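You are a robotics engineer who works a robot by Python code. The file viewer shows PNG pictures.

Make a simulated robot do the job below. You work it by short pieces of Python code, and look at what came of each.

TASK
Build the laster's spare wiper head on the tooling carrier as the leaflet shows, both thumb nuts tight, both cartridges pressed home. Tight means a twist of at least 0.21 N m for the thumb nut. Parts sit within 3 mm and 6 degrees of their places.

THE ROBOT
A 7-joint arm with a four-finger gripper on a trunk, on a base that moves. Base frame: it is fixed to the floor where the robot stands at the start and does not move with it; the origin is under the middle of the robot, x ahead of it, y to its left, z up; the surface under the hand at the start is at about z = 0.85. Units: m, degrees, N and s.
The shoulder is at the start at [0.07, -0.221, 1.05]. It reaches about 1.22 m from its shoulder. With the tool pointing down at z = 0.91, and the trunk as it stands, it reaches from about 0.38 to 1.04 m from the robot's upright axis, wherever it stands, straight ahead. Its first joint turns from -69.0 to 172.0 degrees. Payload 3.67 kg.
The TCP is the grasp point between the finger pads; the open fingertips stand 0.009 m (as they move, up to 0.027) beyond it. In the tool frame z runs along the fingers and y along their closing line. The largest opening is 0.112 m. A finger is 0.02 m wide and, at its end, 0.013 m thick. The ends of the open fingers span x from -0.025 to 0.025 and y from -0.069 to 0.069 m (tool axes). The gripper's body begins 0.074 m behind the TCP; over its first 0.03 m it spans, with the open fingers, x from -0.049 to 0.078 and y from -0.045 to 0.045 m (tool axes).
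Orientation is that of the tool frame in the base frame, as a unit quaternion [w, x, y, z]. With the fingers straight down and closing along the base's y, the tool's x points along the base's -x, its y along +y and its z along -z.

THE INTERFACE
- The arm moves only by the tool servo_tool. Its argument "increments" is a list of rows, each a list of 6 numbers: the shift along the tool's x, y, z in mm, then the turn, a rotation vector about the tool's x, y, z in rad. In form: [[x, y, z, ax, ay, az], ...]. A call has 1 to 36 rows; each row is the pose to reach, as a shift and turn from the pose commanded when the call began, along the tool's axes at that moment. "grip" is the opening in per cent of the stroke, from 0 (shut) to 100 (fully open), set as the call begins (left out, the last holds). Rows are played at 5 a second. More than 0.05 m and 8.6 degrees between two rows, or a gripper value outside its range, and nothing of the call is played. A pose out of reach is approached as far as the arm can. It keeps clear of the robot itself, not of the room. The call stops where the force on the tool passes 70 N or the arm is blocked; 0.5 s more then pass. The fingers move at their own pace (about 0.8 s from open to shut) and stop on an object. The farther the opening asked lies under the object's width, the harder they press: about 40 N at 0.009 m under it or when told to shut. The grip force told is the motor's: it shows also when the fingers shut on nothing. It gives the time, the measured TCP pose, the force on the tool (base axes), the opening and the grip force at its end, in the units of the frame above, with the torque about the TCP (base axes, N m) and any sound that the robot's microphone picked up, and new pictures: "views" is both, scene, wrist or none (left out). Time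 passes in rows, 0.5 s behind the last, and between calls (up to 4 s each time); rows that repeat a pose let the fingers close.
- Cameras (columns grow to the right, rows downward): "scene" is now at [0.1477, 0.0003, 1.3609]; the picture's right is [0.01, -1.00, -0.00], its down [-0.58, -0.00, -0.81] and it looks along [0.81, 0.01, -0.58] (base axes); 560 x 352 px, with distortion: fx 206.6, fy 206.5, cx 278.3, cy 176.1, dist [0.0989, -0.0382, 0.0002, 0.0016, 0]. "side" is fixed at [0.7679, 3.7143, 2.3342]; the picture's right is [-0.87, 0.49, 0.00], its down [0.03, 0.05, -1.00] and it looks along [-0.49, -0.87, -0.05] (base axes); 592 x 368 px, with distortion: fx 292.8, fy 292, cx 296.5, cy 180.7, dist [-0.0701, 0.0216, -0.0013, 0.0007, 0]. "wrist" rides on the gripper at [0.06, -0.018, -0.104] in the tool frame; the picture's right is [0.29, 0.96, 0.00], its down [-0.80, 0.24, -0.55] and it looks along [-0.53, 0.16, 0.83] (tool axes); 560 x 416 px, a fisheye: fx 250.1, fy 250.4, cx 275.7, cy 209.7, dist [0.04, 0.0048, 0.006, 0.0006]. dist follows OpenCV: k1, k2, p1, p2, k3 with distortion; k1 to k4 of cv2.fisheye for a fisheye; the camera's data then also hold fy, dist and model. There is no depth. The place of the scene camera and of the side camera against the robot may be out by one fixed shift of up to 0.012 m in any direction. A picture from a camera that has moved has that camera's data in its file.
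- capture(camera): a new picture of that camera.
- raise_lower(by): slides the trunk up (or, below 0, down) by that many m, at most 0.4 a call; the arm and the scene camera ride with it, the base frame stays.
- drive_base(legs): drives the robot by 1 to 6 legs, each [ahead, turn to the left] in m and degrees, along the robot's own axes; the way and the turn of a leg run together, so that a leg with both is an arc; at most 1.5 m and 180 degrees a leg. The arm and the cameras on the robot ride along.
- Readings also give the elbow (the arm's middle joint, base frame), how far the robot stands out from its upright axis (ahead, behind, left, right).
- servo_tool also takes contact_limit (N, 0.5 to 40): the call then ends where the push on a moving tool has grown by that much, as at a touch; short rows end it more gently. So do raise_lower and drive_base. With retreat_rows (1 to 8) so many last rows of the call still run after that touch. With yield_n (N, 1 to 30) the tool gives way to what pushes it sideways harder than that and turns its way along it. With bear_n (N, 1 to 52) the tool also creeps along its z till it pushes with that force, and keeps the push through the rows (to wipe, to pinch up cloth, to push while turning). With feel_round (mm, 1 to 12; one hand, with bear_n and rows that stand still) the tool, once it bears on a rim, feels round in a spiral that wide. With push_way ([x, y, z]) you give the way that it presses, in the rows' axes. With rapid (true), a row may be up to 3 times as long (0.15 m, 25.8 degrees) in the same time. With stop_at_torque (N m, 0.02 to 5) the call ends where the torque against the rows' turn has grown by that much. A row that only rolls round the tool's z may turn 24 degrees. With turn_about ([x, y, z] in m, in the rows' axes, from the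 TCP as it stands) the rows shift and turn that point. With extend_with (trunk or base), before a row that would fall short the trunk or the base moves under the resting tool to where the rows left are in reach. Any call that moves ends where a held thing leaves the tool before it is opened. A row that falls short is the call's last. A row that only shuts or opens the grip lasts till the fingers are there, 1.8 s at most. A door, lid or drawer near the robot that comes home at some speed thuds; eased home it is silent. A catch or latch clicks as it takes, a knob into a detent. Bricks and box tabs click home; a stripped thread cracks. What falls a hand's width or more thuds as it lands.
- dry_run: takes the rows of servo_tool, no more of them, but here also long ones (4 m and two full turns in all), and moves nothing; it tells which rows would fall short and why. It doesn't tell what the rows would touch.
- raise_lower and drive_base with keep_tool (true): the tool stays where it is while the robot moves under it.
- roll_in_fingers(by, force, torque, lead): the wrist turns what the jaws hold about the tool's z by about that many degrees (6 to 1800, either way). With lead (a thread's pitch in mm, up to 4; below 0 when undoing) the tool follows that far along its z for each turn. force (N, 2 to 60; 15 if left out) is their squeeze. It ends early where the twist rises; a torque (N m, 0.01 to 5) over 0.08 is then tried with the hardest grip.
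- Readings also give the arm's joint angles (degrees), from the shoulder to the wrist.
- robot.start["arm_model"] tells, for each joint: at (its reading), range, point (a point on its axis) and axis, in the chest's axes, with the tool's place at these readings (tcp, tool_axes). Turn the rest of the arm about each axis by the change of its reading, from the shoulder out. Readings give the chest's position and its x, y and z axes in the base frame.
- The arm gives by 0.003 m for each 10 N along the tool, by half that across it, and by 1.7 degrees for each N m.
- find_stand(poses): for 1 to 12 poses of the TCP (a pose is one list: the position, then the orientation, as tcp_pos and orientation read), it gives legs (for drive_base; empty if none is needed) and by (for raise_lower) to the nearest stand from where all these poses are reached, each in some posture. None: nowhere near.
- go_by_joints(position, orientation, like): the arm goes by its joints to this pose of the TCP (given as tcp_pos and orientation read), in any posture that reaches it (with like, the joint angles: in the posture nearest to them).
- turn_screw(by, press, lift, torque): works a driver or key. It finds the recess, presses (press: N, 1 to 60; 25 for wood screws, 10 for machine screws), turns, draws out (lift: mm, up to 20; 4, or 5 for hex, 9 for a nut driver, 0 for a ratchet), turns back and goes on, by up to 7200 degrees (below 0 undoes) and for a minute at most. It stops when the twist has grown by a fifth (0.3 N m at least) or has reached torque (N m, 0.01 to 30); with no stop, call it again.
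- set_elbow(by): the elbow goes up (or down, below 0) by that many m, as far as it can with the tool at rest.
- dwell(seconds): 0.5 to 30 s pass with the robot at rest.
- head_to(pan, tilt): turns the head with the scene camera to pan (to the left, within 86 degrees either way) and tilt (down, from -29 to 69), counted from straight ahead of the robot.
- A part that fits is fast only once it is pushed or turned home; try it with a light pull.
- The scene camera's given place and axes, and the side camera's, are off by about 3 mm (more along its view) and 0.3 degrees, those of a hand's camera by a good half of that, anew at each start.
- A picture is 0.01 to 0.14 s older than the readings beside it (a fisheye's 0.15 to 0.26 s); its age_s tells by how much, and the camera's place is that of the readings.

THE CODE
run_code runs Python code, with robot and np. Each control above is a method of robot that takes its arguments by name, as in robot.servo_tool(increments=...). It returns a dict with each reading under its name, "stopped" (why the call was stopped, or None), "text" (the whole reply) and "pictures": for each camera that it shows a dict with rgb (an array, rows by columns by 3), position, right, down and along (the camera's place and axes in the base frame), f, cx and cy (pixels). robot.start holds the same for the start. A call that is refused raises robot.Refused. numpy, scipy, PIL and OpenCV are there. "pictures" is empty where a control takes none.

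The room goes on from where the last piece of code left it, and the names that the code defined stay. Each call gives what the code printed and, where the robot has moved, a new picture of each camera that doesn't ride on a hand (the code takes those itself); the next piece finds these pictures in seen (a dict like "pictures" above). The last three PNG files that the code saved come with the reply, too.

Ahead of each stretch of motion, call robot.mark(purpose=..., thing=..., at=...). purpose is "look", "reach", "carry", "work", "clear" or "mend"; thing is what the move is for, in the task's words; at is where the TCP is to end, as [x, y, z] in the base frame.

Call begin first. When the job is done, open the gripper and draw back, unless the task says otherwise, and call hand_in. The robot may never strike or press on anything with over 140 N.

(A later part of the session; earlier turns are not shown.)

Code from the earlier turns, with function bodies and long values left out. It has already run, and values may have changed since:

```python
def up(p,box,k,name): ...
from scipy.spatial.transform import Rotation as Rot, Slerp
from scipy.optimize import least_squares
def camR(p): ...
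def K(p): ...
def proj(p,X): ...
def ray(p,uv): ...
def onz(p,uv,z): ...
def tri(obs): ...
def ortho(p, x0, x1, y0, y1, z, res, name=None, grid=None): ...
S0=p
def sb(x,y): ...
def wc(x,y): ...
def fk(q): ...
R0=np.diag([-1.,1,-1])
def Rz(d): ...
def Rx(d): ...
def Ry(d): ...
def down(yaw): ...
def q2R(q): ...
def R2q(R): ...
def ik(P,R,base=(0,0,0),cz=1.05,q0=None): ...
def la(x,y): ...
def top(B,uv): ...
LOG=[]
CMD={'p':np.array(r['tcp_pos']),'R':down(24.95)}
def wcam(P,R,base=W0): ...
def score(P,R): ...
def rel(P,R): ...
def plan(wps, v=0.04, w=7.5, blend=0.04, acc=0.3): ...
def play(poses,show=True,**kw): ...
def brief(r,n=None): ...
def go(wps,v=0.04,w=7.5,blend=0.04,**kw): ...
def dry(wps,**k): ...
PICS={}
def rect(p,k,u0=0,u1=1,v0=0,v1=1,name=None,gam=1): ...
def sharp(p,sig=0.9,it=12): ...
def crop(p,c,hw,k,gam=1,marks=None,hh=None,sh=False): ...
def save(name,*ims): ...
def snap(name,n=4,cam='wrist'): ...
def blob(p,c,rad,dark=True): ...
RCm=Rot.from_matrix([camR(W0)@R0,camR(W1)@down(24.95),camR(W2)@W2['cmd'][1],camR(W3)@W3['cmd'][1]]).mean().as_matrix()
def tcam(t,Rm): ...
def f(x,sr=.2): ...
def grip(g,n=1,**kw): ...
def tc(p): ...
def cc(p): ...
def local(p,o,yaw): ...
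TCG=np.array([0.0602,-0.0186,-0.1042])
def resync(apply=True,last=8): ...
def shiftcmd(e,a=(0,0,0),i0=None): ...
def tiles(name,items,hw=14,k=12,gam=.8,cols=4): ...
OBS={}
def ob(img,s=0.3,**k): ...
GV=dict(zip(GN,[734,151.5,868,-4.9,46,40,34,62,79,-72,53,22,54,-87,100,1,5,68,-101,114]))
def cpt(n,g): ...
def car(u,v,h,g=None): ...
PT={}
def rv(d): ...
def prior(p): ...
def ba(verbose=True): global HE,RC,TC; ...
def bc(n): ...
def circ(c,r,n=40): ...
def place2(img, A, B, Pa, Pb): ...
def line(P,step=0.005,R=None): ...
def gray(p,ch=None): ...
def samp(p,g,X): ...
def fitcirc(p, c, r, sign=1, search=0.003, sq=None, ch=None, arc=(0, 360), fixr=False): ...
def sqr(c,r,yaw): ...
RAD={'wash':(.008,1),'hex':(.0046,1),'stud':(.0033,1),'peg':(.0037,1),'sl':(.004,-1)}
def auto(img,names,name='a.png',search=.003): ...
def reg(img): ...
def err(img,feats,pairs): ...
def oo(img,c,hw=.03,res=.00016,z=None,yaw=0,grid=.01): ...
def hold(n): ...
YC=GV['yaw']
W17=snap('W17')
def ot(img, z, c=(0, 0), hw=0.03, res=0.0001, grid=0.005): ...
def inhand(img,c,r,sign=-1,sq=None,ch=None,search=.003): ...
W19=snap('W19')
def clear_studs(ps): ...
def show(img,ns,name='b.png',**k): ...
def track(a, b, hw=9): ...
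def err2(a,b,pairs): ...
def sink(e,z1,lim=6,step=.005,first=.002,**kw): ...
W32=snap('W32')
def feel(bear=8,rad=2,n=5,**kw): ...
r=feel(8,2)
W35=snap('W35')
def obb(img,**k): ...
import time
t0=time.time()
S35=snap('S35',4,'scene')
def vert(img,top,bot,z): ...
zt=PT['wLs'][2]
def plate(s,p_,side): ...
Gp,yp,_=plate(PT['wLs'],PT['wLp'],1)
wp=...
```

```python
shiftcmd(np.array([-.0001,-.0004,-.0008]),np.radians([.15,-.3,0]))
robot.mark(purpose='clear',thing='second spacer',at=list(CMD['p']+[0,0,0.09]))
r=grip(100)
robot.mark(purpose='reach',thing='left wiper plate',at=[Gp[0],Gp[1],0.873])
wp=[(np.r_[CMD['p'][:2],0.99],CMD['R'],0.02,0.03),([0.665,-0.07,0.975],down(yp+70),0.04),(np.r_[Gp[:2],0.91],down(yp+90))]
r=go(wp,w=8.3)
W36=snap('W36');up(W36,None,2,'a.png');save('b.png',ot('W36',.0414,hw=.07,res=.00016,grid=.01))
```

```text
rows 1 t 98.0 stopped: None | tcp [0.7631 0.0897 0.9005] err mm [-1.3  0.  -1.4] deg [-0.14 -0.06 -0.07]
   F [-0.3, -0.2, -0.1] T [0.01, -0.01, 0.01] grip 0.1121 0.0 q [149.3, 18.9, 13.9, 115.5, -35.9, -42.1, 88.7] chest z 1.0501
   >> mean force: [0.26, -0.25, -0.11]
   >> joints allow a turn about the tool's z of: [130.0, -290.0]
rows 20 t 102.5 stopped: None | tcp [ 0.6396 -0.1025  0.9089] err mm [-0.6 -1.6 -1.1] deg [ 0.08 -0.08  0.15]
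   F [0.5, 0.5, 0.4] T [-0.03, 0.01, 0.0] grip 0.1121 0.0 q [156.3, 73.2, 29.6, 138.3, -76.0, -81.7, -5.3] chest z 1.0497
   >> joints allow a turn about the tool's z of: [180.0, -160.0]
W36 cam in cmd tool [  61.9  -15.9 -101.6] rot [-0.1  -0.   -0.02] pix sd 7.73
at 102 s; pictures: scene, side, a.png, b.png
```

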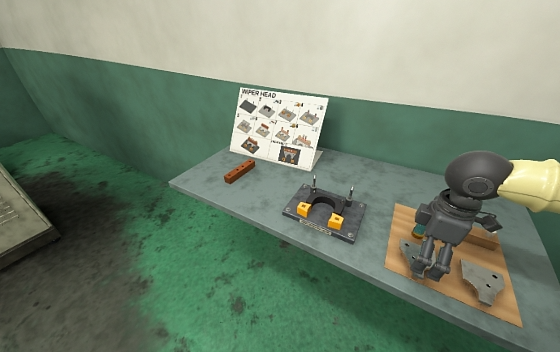

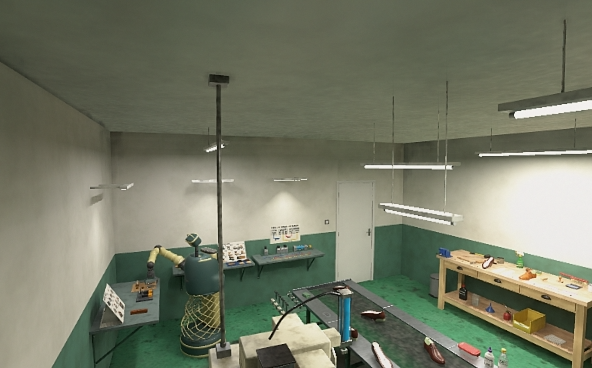

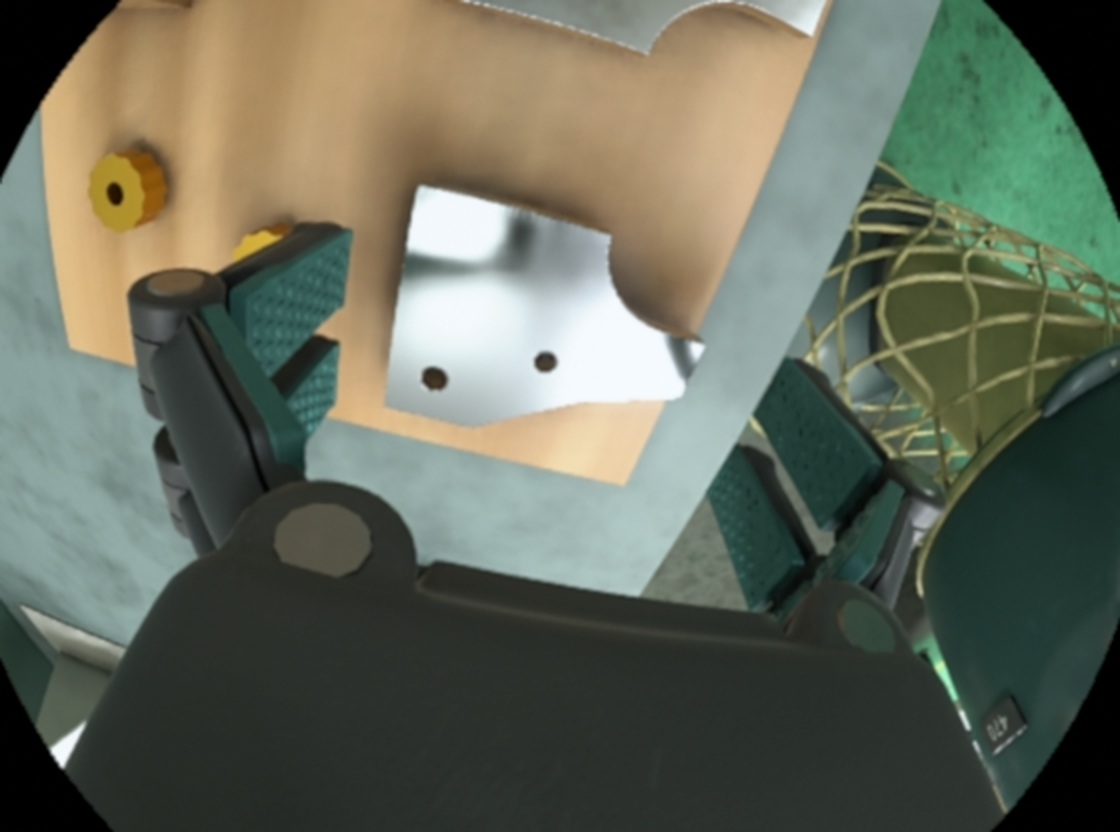

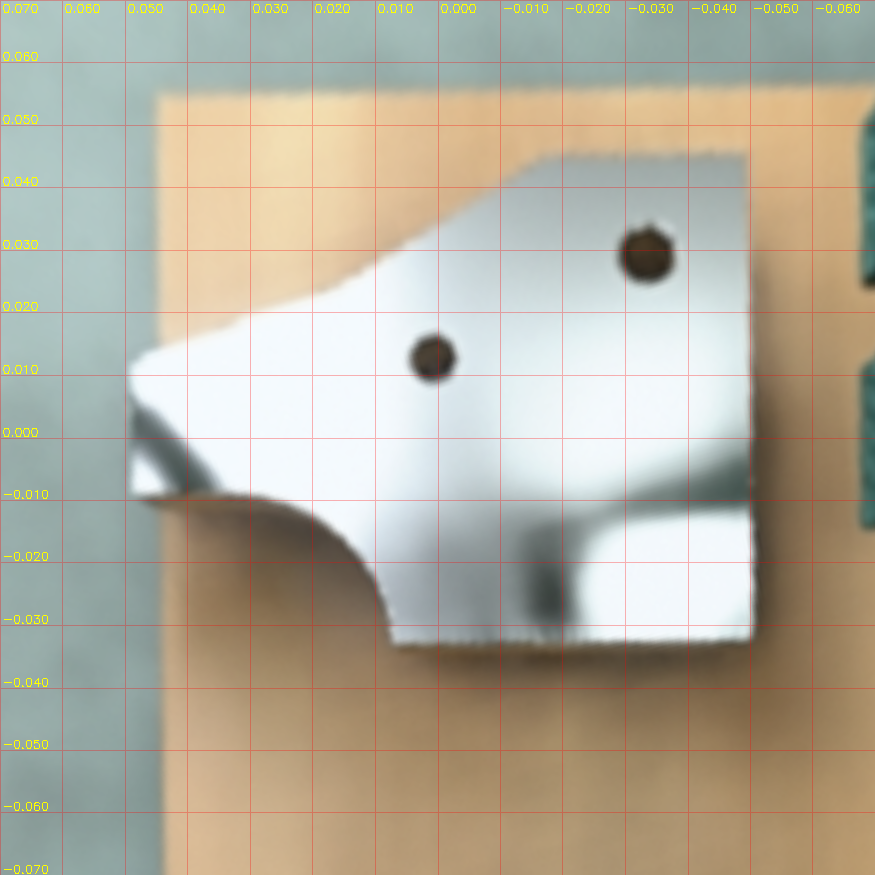

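```python
a=onz(bc('W30'),(0,170),.849);b=onz(bc('W30'),(500,287),.849);nw=np.cross(b-a,[0,0,1]);nw/=np.linalg.norm(nw)
rr=ray(S0,(513,96));C=S0['position']+rr*((a-S0['position'])@nw)/(rr@nw);print('wall',a,b,'corner',C,'right wall on',onz(S0,(559,109),C[2]),'shelf',onz(S0,(497,320),.85),'elbow',r['elbow'])
RAD['wLs']=RAD['wRs']=(.0045,-1);RAD['wLp']=RAD['wRp']=(.0037,-1);RAD['nut']=(.0037,-1)
W36=snap('W36');auto('W36',['wLs','wLp','nut2'],None);P_,R_=reg('W36')
e=R_.T@(Gp-P_);print(e)
G=CMD['p']+CMD['R']@np.r_[e[:2],0];G[2]=0.8732-(P_-CMD['p'])[2]*.8
r=go([(G,down(yp+90.3))],v=0.02)
r=grip(0)
W37=snap('W37');up(W37,None,2,'a.png');save('b.png',ot('W37',.0046,hw=.07,res=.00016,grid=.01))
```

```text
wall [ 1.1064 -0.3833  0.849 ] [1.1667 0.3212 0.849 ] corner [ 1.0597 -0.9308  1.1081] right wall on [ 0.9084 -0.9647  1.1081] shelf [ 0.3501 -0.4524  0.85  ] elbow [0.5194, -0.5657, 1.1909]
W36 cam in cmd tool [  61.9  -15.9 -101.6] rot [-0.1  -0.   -0.02] pix sd 1.23
  wLs [-0.6   0.86] r 4.38 res 0.09 con 76 
  wLp [-0.66  0.61] r 3.62 res 0.07 con 86 
  nut2 [0.38 2.36] r 3.97 res 0.04 con 58 
W36 n 3 vs cmd [-0.67 -1.63 -1.42] [ 0.07  0.05 -0.28] max res 2.9
[-0.0016 -0.0006  0.04  ]
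rows 5 t 103.8 stopped: None | tcp [ 0.6417 -0.0995  0.8745] err mm [ 0.8 -0.2  0.2] deg [ 0.    0.   -0.31]
   F [-0.3, -0.5, 0.5] T [0.02, -0.02, -0.01] grip 0.1121 0.1 q [149.7, 74.0, 31.7, 138.6, -80.5, -79.9, -4.1] chest z 1.0501
   >> joints allow a turn about the tool's z of: [180.0, -160.0]
rows 1 t 105.0 stopped: None | tcp [ 0.64   -0.0975  0.8741] err mm [-0.9  1.8 -0.2] deg [ 0.    0.   -0.31]
   F [-0.2, -0.2, -0.1] T [0.05, 0.02, 0.03] grip 0.0979 39.9 q [149.7, 73.7, 31.7, 138.7, -80.5, -79.9, -3.8] chest z 1.0501
   >> mean force: [0.08, 0.1, 0.37]
   >> joints allow a turn about the tool's z of: [180.0, -160.0]
W37 cam in cmd tool [  60.   -17.3 -104. ] rot [-0.08  0.35  0.29] pix sd 4.83
at 105 s; pictures: scene, side, a.png, b.png
```

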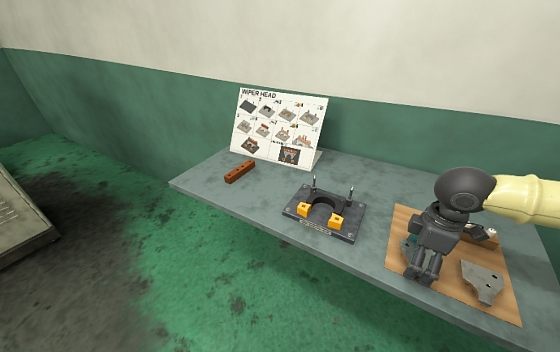

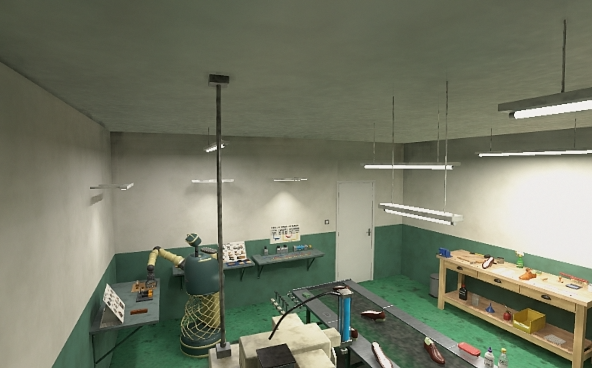

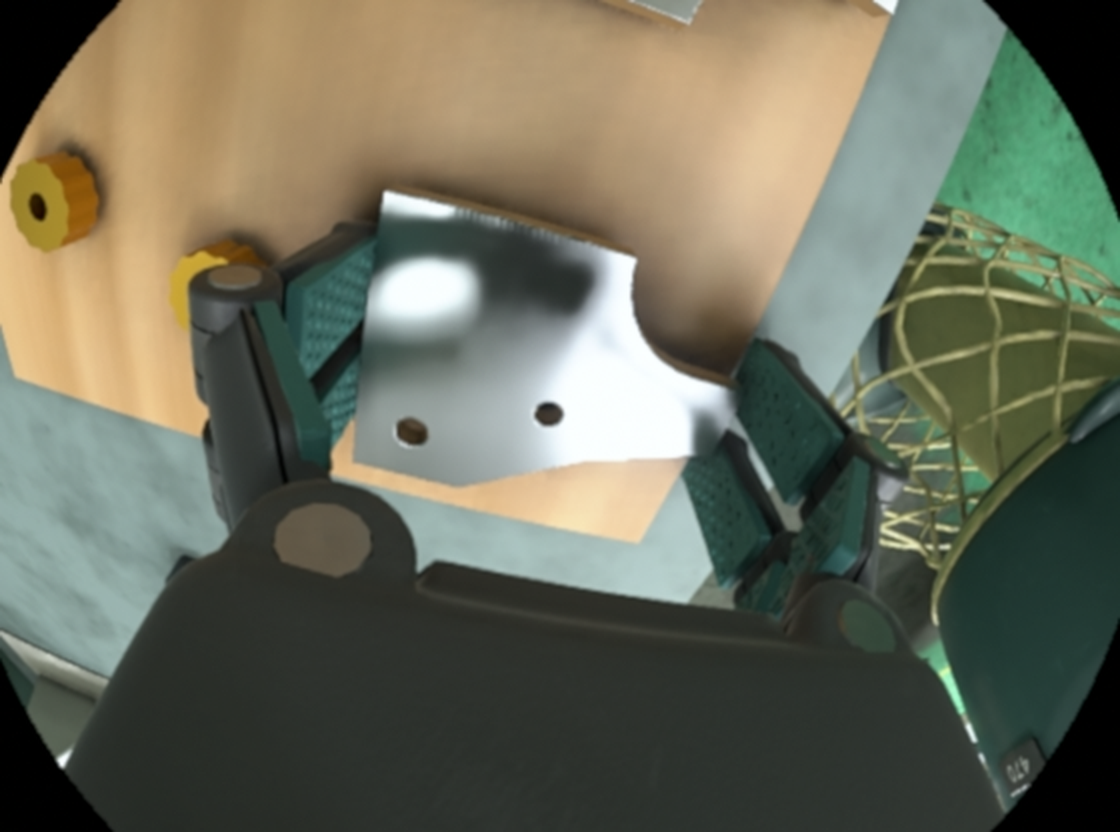

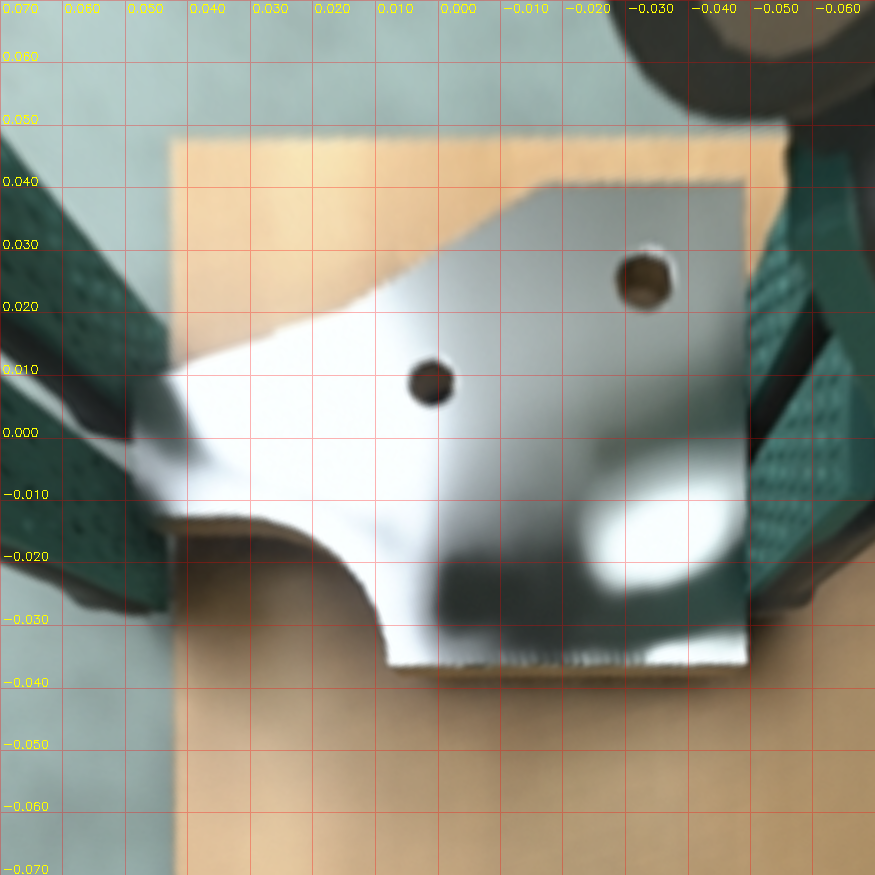

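```python
def holes(img,side,z=.005):
    return inhand(img,[-side*.0262,-.033,z],.0045),inhand(img,[-side*.0102,.001,z],.0037)
A0,B0=holes('W37',1);print(np.linalg.norm(A0-B0))
def target(A,B,Pa,Pb):
    d=R0@(B-A);e=Pb-Pa;yaw=np.degrees(np.arctan2(e[1],e[0])-np.arctan2(d[1],d[0]));Rt=down(yaw)
    return Pa-Rt@A,Rt,yaw%360
Pt,Rt,yw=target(A0,B0,cpt('studL',GV),cpt('pinL',GV));Pt=Pt+[0,0,.008];print(Pt,yw)
robot.mark(purpose='carry',thing='left wiper plate',at=[Pt[0],Pt[1],0.911])
r=go([(CMD['p']+[0,0,0.012],CMD['R'])],v=0.02)
snap('W38',2);A1,B1=holes('W38',1);assert np.abs(A1-A0).max()<.0005
wp=[(np.r_[CMD['p'][:2],0.975],CMD['R'],0.05,0.03),([0.69,0.03,1.0],Rt,0.06),(Pt+[0,0,0.035],Rt,0.025),(Pt+[0,0,0.004],Rt,None,0.02)]
r=go(wp,v=0.035)
W39=snap('W39');up(W39,None,2,'a.png');A,B=holes('W39',1)
auto('W39',['washNR','studR','pegR','pinR'],'c.png',search=.0025);P_,R_=reg('W39')
ee=np.array([R_.T@(cpt(n,GV)-P_)-h_ for n,h_ in(('studL',A),('pinL',B))]);print(ee*1000)
```

```text
in hand [-25.2  -33.01   5.  ] r 4.49 res 0.17 con 53
  in hand [-8.97  1.14  5.  ] r 3.63 res 0.07 con 88
0.0378069328289061
[0.7398 0.1901 0.9621] 85.25178080791079
rows 3 t 105.9 stopped: None | tcp [ 0.6405 -0.0993  0.8852] err mm [-0.4  0.  -1.1] deg [-0.16  0.01 -0.15]
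   F [-0.7, -0.1, -3.2] T [0.01, 0.02, 0.02] grip 0.0979 40.4 q [150.7, 73.7, 32.1, 138.5, -79.3, -80.8, -4.2] chest z 1.0501
   >> joints allow a turn about the tool's z of: [180.0, -160.0]
W38 cam in cmd tool [  60.6  -17.2 -101.9] rot [-0.05  0.32  0.3 ] pix sd 5.38
  in hand [-25.11 -32.95   5.  ] r 4.55 res 0.28 con 51
  in hand [-8.9   1.11  5.  ] r 3.65 res 0.06 con 85
rows 16 t 109.5 stopped: None | tcp [0.7389 0.1892 0.9658] err mm [-0.9 -0.9 -0.3] deg [ 0.08 -0.08 -0.2 ]
   F [-0.1, -0.4, -3.5] T [0.01, 0.02, -0.03] grip 0.0979 39.8 q [133.4, 34.0, 50.1, 109.8, -59.4, -69.1, -2.8] chest z 1.0499
   >> joints allow a turn about the tool's z of: [230.0, -170.0]
W39 cam in cmd tool [  61.9  -17.3 -101.1] rot [ 0.01 -0.1   0.29] pix sd 2.71
  in hand [-25.   -32.92   5.  ] r 4.54 res 0.13 con 24
  in hand [-8.78  1.17  5.  ] r 3.65 res 0.12 con 50
  washNR [1.33 0.41] r 7.6 res 0.07 con 64 
  studR [2.15 2.47] r 3.57 res 1.47 con 40 LEFT OUT
  pegR [ 0.87 -0.11] r 3.68 res 0.04 con 103 
  pinR [ 0.21 -0.28] r 1.73 res 0.03 con 83 
W39 n 3 vs cmd [-0.82 -0.45 -0.25] [ 0.04  0.03 -0.14] max res 1.7
[[-0.7925 -0.819  11.744 ]
 [-0.8254 -1.1408 51.6377]]
at 109 s; pictures: scene, side, a.png, c.png
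```

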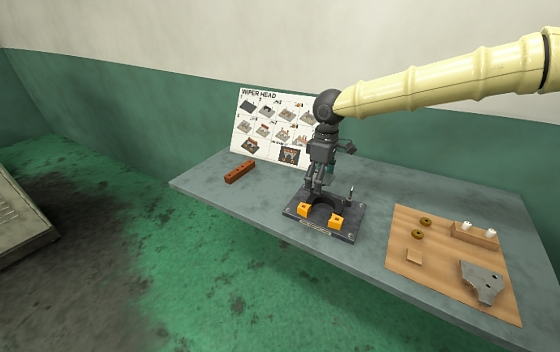

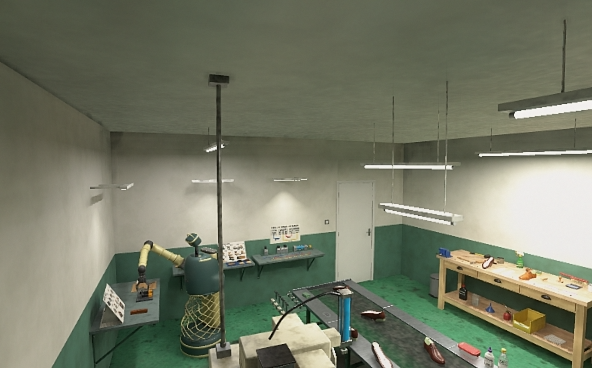

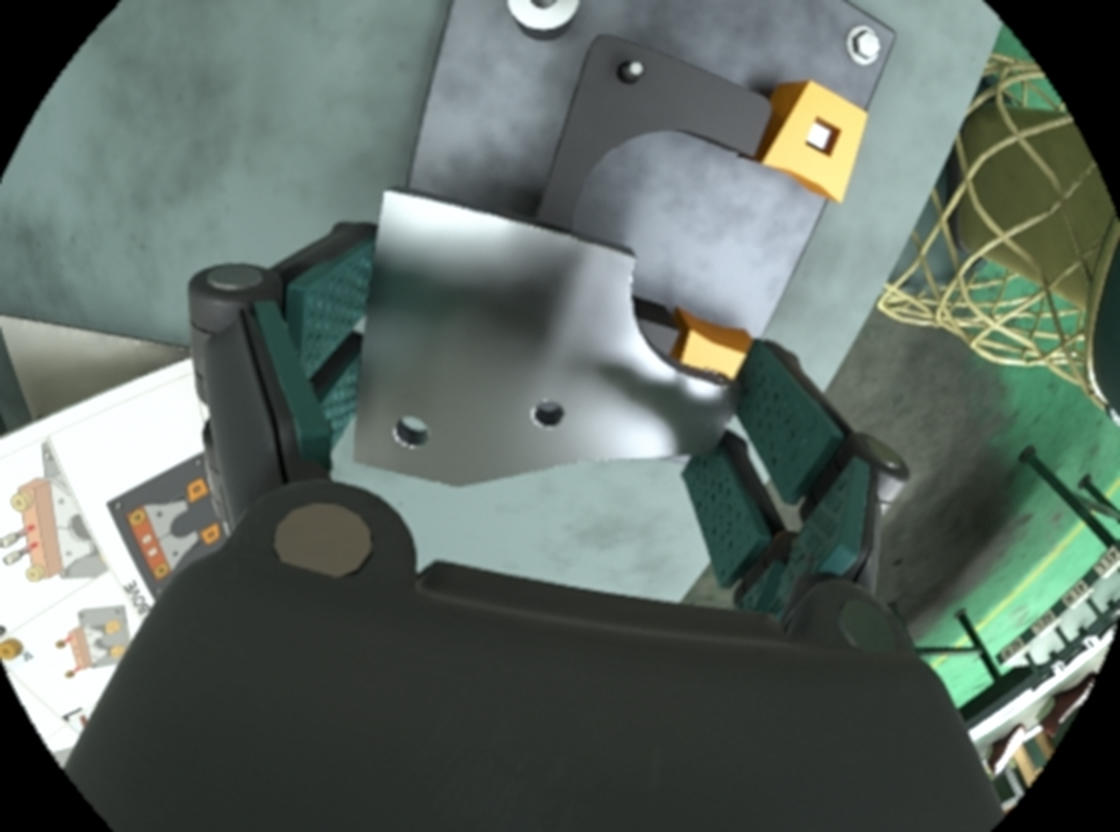

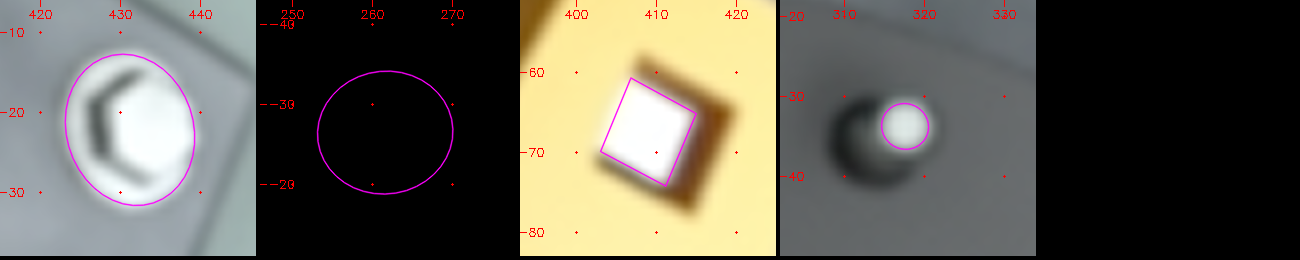

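```python
A,B=holes('W39',1,.0046)
r=sink(np.array([-.001,-.0008]),CMD['p'][2]-0.014,first=.001,step=.004)
W40=snap('W40');track('W39','W40');auto('W40',['pegR','pinR'],None,search=.002);P_,R_=reg('W40')
ee=np.array([R_.T@(cpt(n,GV)-P_)-h_ for n,h_ in(('studL',A),('pinL',B))]);print(ee*1000)
save('a.png',crop(W40,(240,212),55,10,.8,hh=25));show('W40',['studL'],cols=1,k=20)
```

```text
in hand [-24.69 -32.87   4.6 ] r 4.52 res 0.11 con 24
  in hand [-8.53  1.1   4.6 ] r 3.64 res 0.12 con 50
rows 5 t 110.9 stopped: None | tcp [0.7408 0.191  0.9515] err mm [ 0.1 -0.1 -0.6] deg [ 0.08 -0.08 -0.2 ]
   F [-0.4, -0.4, -4.2] T [-0.01, 0.04, 0.02] grip 0.0979 40.0 q [132.2, 33.9, 49.9, 109.9, -60.3, -68.3, -2.4] chest z 1.0494
   >> joints allow a turn about the tool's z of: [230.0, -170.0]
W40 cam in cmd tool [  61.3  -18.1 -103.2] rot [-0.    0.05  0.21] pix sd 5.66
  pegR [ 0.78 -0.36] r 3.67 res 0.04 con 102 
  pinR [ 0.41 -0.51] r 1.75 res 0.03 con 90 
W40 n 3 vs cmd [-0.37  0.22 -0.06] [ 0.01  0.02 -0.13] max res 1.1
[[ 0.601   0.3224 -1.6632]
 [ 0.6072  0.1302 38.2313]]
crop origin 185 187 k 10
studL [205.76 216.24]
at 111 s; pictures: scene, side, a.png, b.png
```

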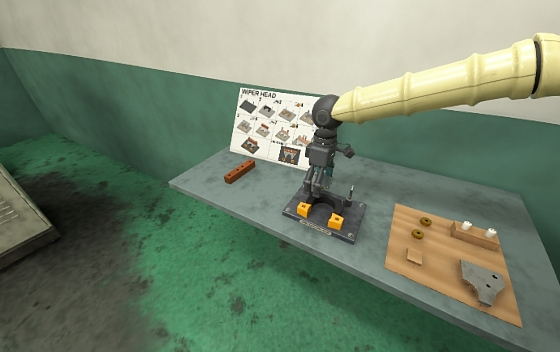

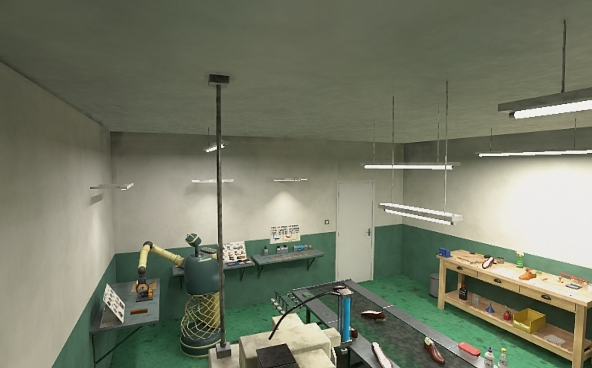

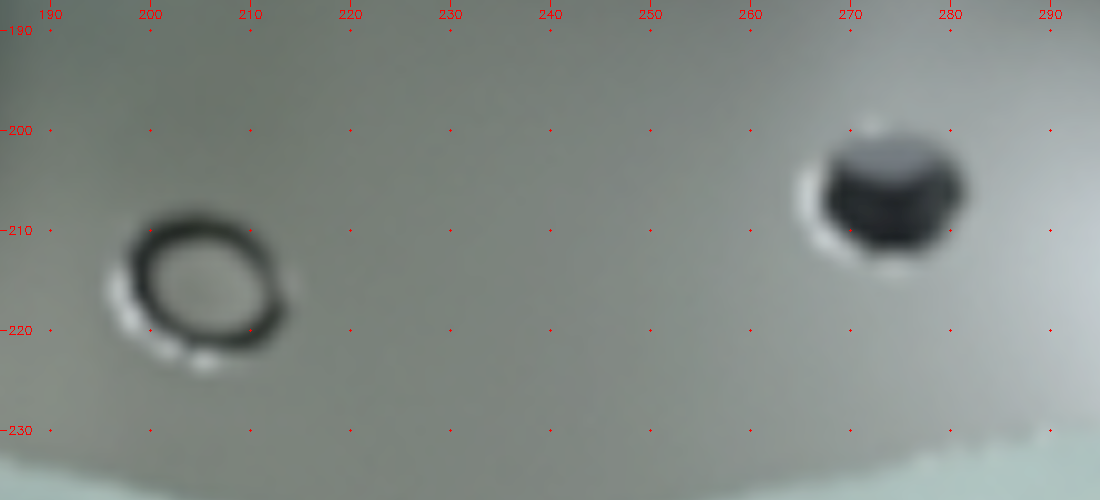

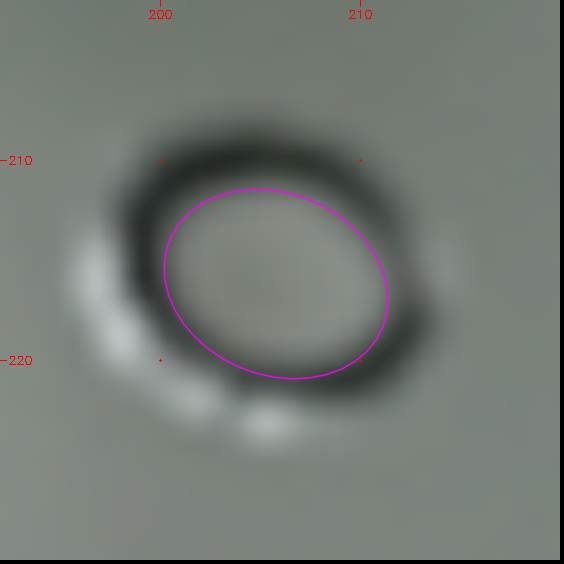

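```python
r=sink(np.array([.0007,.0003]),0.906,first=.001,step=.004,lim=7)
W41=snap('W41');up(W41,None,2,'a.png');save('b.png',crop(W41,(240,222),55,10,.8,hh=40))
```

```text
rows 13 t 112.2 stopped: stopped in row 4: the force on the tool changed by as much as was asked; the commanded pose now lies on the row's line, as far along as the tool got | tcp [0.7408 0.1896 0.9484] err mm [ 0.4 -0.8 -0. ] deg [ 0.08 -0.08 -0.03]
   F [0.3, 0.5, -2.2] T [0.04, 0.0, 0.0] grip 0.0979 40.1 q [132.3, 33.9, 49.5, 110.2, -60.5, -67.9, -2.4] chest z 1.05
   >> joints allow a turn about the tool's z of: [230.0, -170.0]
   >> stopped in row 4: the force on the tool changed by as much as was asked; the commanded pose now lies on the row's line, as far along as the tool got
W41 cam in cmd tool [  61.5  -18.2 -101.9] rot [-0.06  0.03  0.25] pix sd 3.57
crop origin 185 182 k 10
at 112 s; pictures: scene, side, a.png, b.png
```

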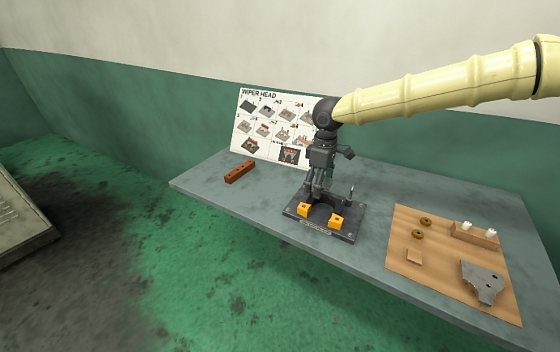

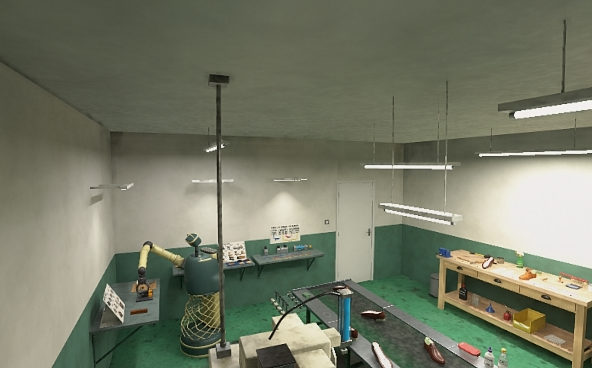

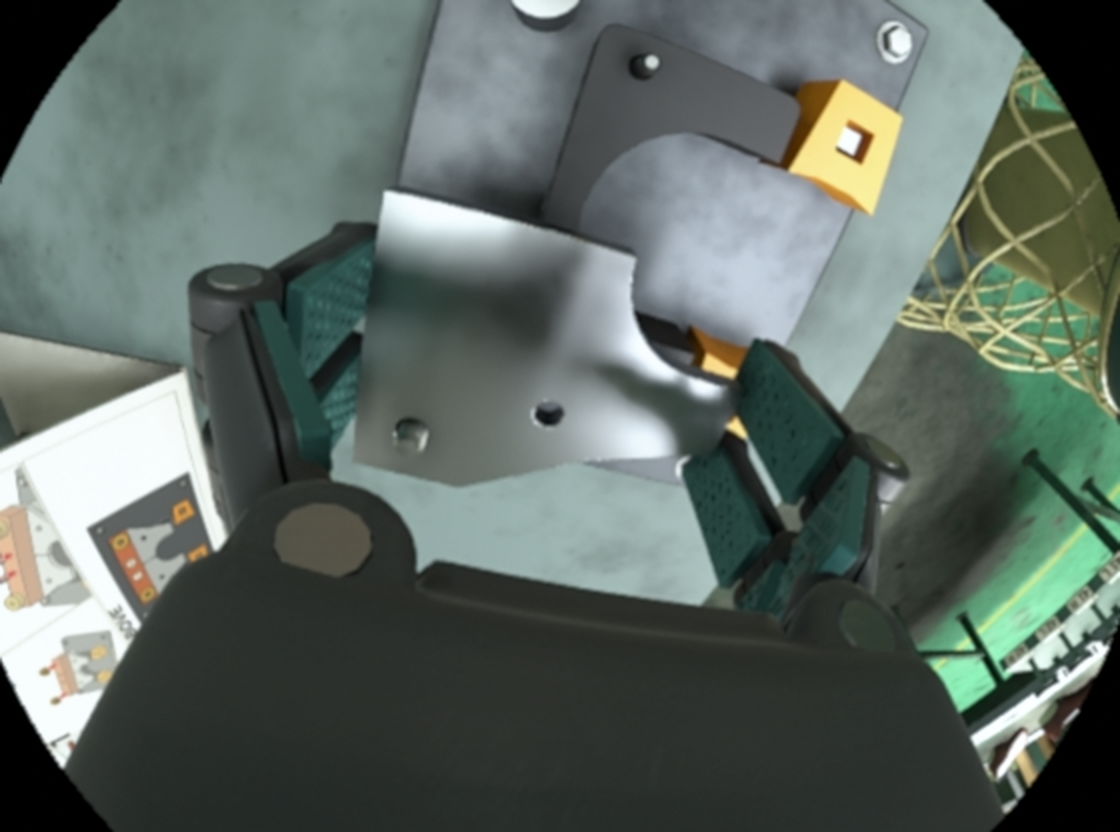

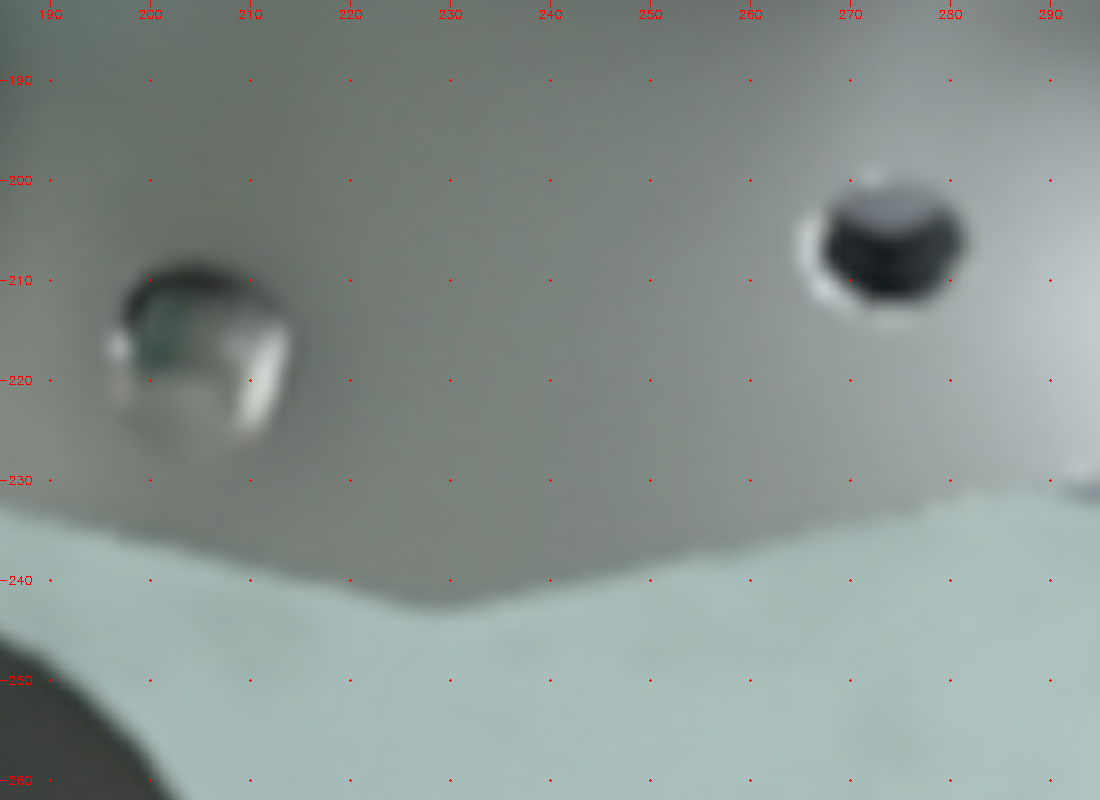

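```python
track('W40','W41');auto('W41',['pegR','pinR'],None,search=.002);P_,R_=reg('W41');inhand('W41',B,.0037)
ee=np.array([R_.T@(cpt(n,GV)-P_)-h_ for n,h_ in(('studL',A),('pinL',B))]);print(ee*1000)
print(OBS[('W40','pegR')],OBS[('W41','pegR')])
```

```text
pegR [-0.29 -0.3 ] r 3.73 res 0.04 con 99 
  pinR [ 0.05 -0.44] r 1.74 res 0.03 con 87 
W41 n 3 vs cmd [-0.03 -0.31 -1.09] [ 0.07 -0.03 -0.08] max res 0.7
  in hand [-8.51  1.1   4.6 ] r 3.64 res 0.12 con 50
[[-0.5677  0.3895 -6.3728]
 [-0.5514  0.2482 33.4744]]
(array([420.7778,  67.549 ]), 0.3) (array([424.2103,  69.985 ]), 0.3)
at 112 s; pictures: none, as the robot has not moved
```

```python
robot.mark(purpose='work',thing='left wiper plate',at=[Pt[0],Pt[1],0.911])
r=feel(6,1.5)
W42=snap('W42');up(W42,None,2,'a.png');save('b.png',crop(W42,(240,232),65,9,.8,hh=50))
```

```text
rows 5 t 119.2 stopped: stopped in row 5: it sank and bears again, or is held from two sides; the commanded pose is now the measured one | tcp [0.7399 0.1927 0.9111] err mm [0. 0. 0.] deg [-0.55  2.29 -1.25]
   F [-0.1, 0.5, -0.8] T [0.06, 0.0, 0.02] grip 0.0979 39.7 q [130.0, 32.8, 47.8, 109.7, -59.8, -65.7, -2.1] chest z 1.05
   >> mean force: [0.6, 0.27, -0.66]
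   >> joints allow a turn about the tool's z of: [230.0, -180.0]
   >> the tool went since the first touch: [-0.0001, 0.0016, -0.0356]
   >> stopped in row 5: it sank and bears again, or is held from two sides; the commanded pose is now the measured one
moved mm [ -0.5   2.3 -37.3]
W42 cam in cmd tool [  61.7  -20.2 -104. ] rot [-2.33  0.85  1.23] pix sd 1.82
crop origin 175 182 k 9
at 119 s; pictures: scene, side, a.png, b.png
```

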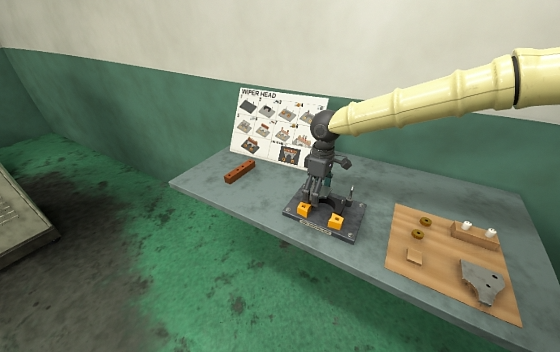

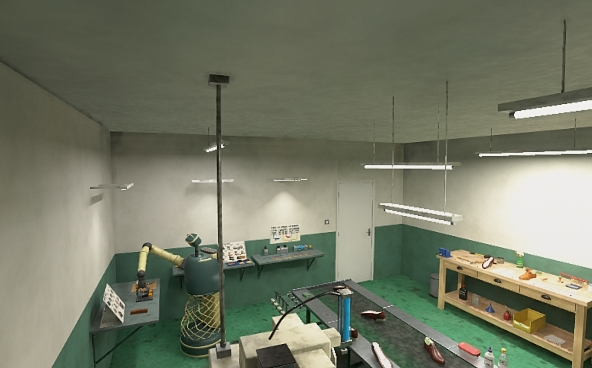

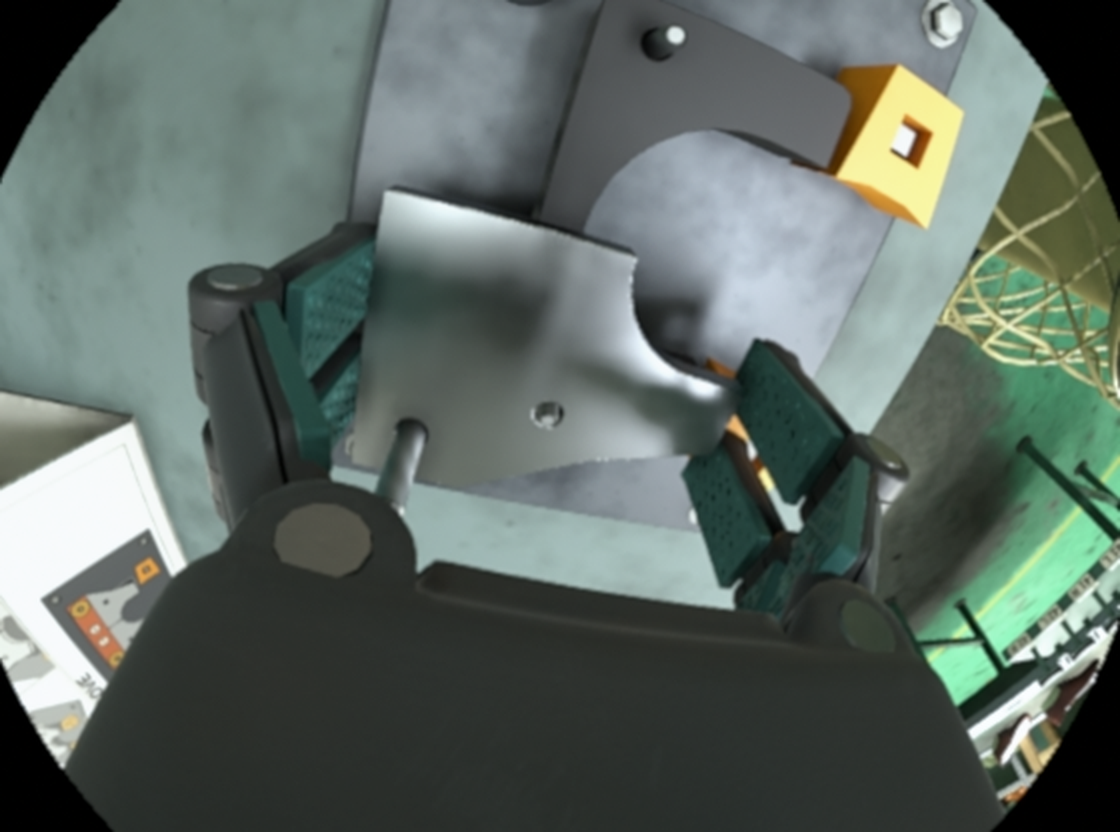

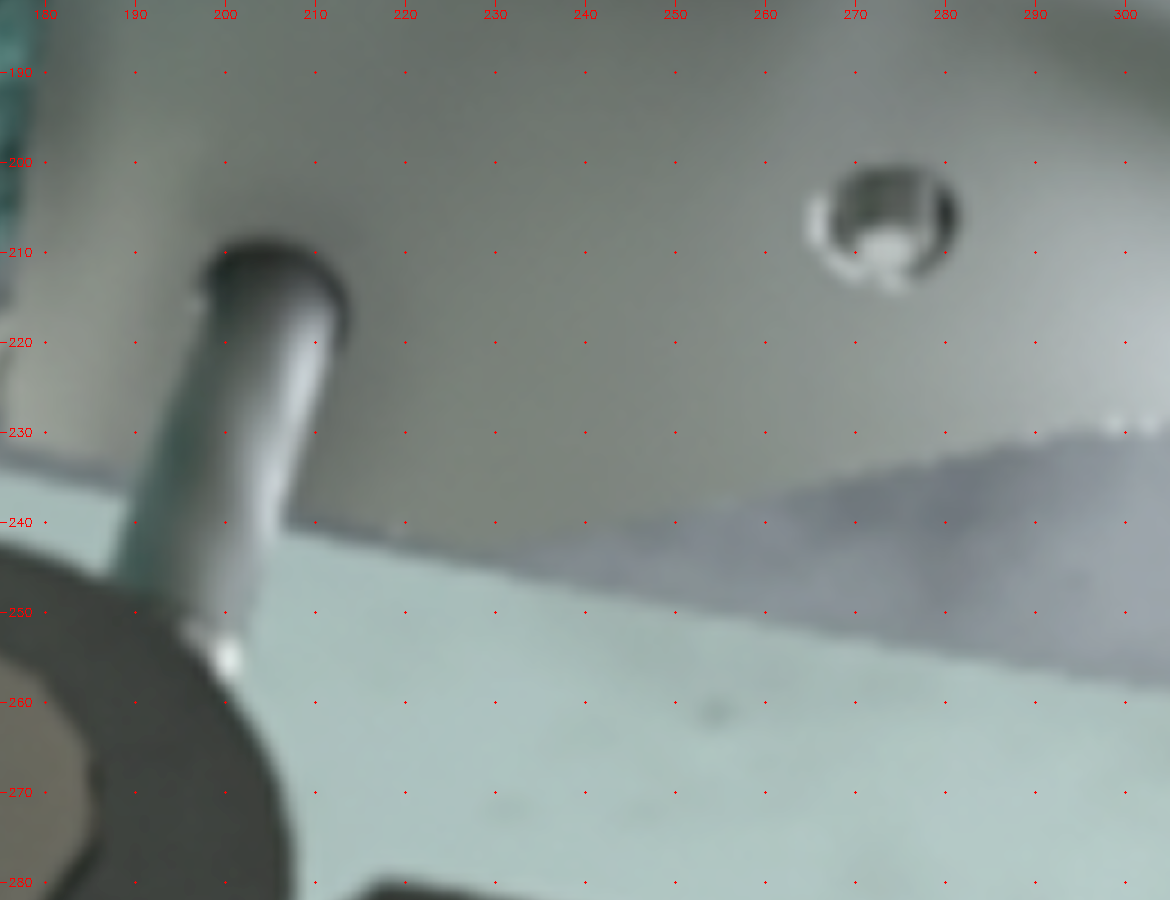

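```python
def adopt(img=None):
    r=LOG[-1][2];Ps=[np.array(r['tcp_pos'])];Rs=[q2R(r['orientation'])]
    if img:
        p=PICS[img];Rs.append(camR(p).T@RCm);Ps.append(p['position']-Rs[0]@TCG)
    CMD['p']=np.mean(Ps,0);CMD['R']=Rot.from_matrix(Rs).mean().as_matrix();LOG[-1]=(CMD['p'].copy(),CMD['R'].copy(),r)
    if img: PICS[img]['cmd']=(CMD['p'].copy(),CMD['R'].copy())
adopt('W42')
robot.mark(purpose='clear',thing='left wiper plate',at=list(CMD['p']+[0,0,0.07]))
r=grip(100)
W43=snap('W43');save('b.png',crop(W43,(280,170),120,5,.8,hh=100))
Gp,yp,_=plate(PT['wRs'],PT['wRp'],-1)
robot.mark(purpose='reach',thing='right wiper plate',at=[Gp[0],Gp[1],0.873])
wp=[(np.r_[CMD['p'][:2],0.995],down(85),0.025,0.03),([0.68,-0.03,0.995],down(85),0.08),(np.r_[Gp[:2],0.94],down(yp+90),0.03),(np.r_[Gp[:2],0.905],down(yp+90))]
dry(wp)
r=go(wp)
W44=snap('W44');W44=snap('W44');up(W44,None,2,'a.png');save('c.png',ot('W44',.0364,hw=.07,res=.00016,grid=.01));print(r['elbow'])
```

```text
rows 1 t 119.8 stopped: None | tcp [0.7402 0.1925 0.9109] err mm [ 1.   1.  -0.1] deg [ 0.09  0.05 -0.05]
   F [0.5, -0.8, -0.4] T [0.01, 0.0, 0.02] grip 0.1117 0.1 q [130.0, 32.9, 47.7, 109.6, -59.8, -65.6, -2.2] chest z 1.0501
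   >> mean force: [-0.25, -0.17, -0.65]
   >> joints allow a turn about the tool's z of: [230.0, -180.0]
W43 cam in cmd tool [  61.8  -18.5 -103.8] rot [-0.11  0.04 -0.01] pix sd 4.75
crop origin 160 70 k 5
17 every row is in reach
rows 17 t 123.7 stopped: None | tcp [ 0.635  -0.2205  0.9053] err mm [-1.2  1.6  0.3] deg [ 0.   0.  -0.1]
   F [0.7, 0.3, -0.4] T [0.04, -0.02, 0.0] grip 0.1117 0.1 q [147.4, 99.8, 48.7, 138.7, -83.7, -106.5, -16.5] chest z 1.0508
   >> joints allow a turn about the tool's z of: [180.0, -150.0]
W44 cam in cmd tool [  59.7  -16.2 -103.6] rot [-0.08  0.05 -0.02] pix sd 3.63
W44 cam in cmd tool [  59.7  -16.2 -103.6] rot [-0.08  0.05 -0.02] pix sd 2.53
[0.4303, -0.6305, 0.9858]
at 124 s; pictures: scene, side, b.png, a.png, c.png
```

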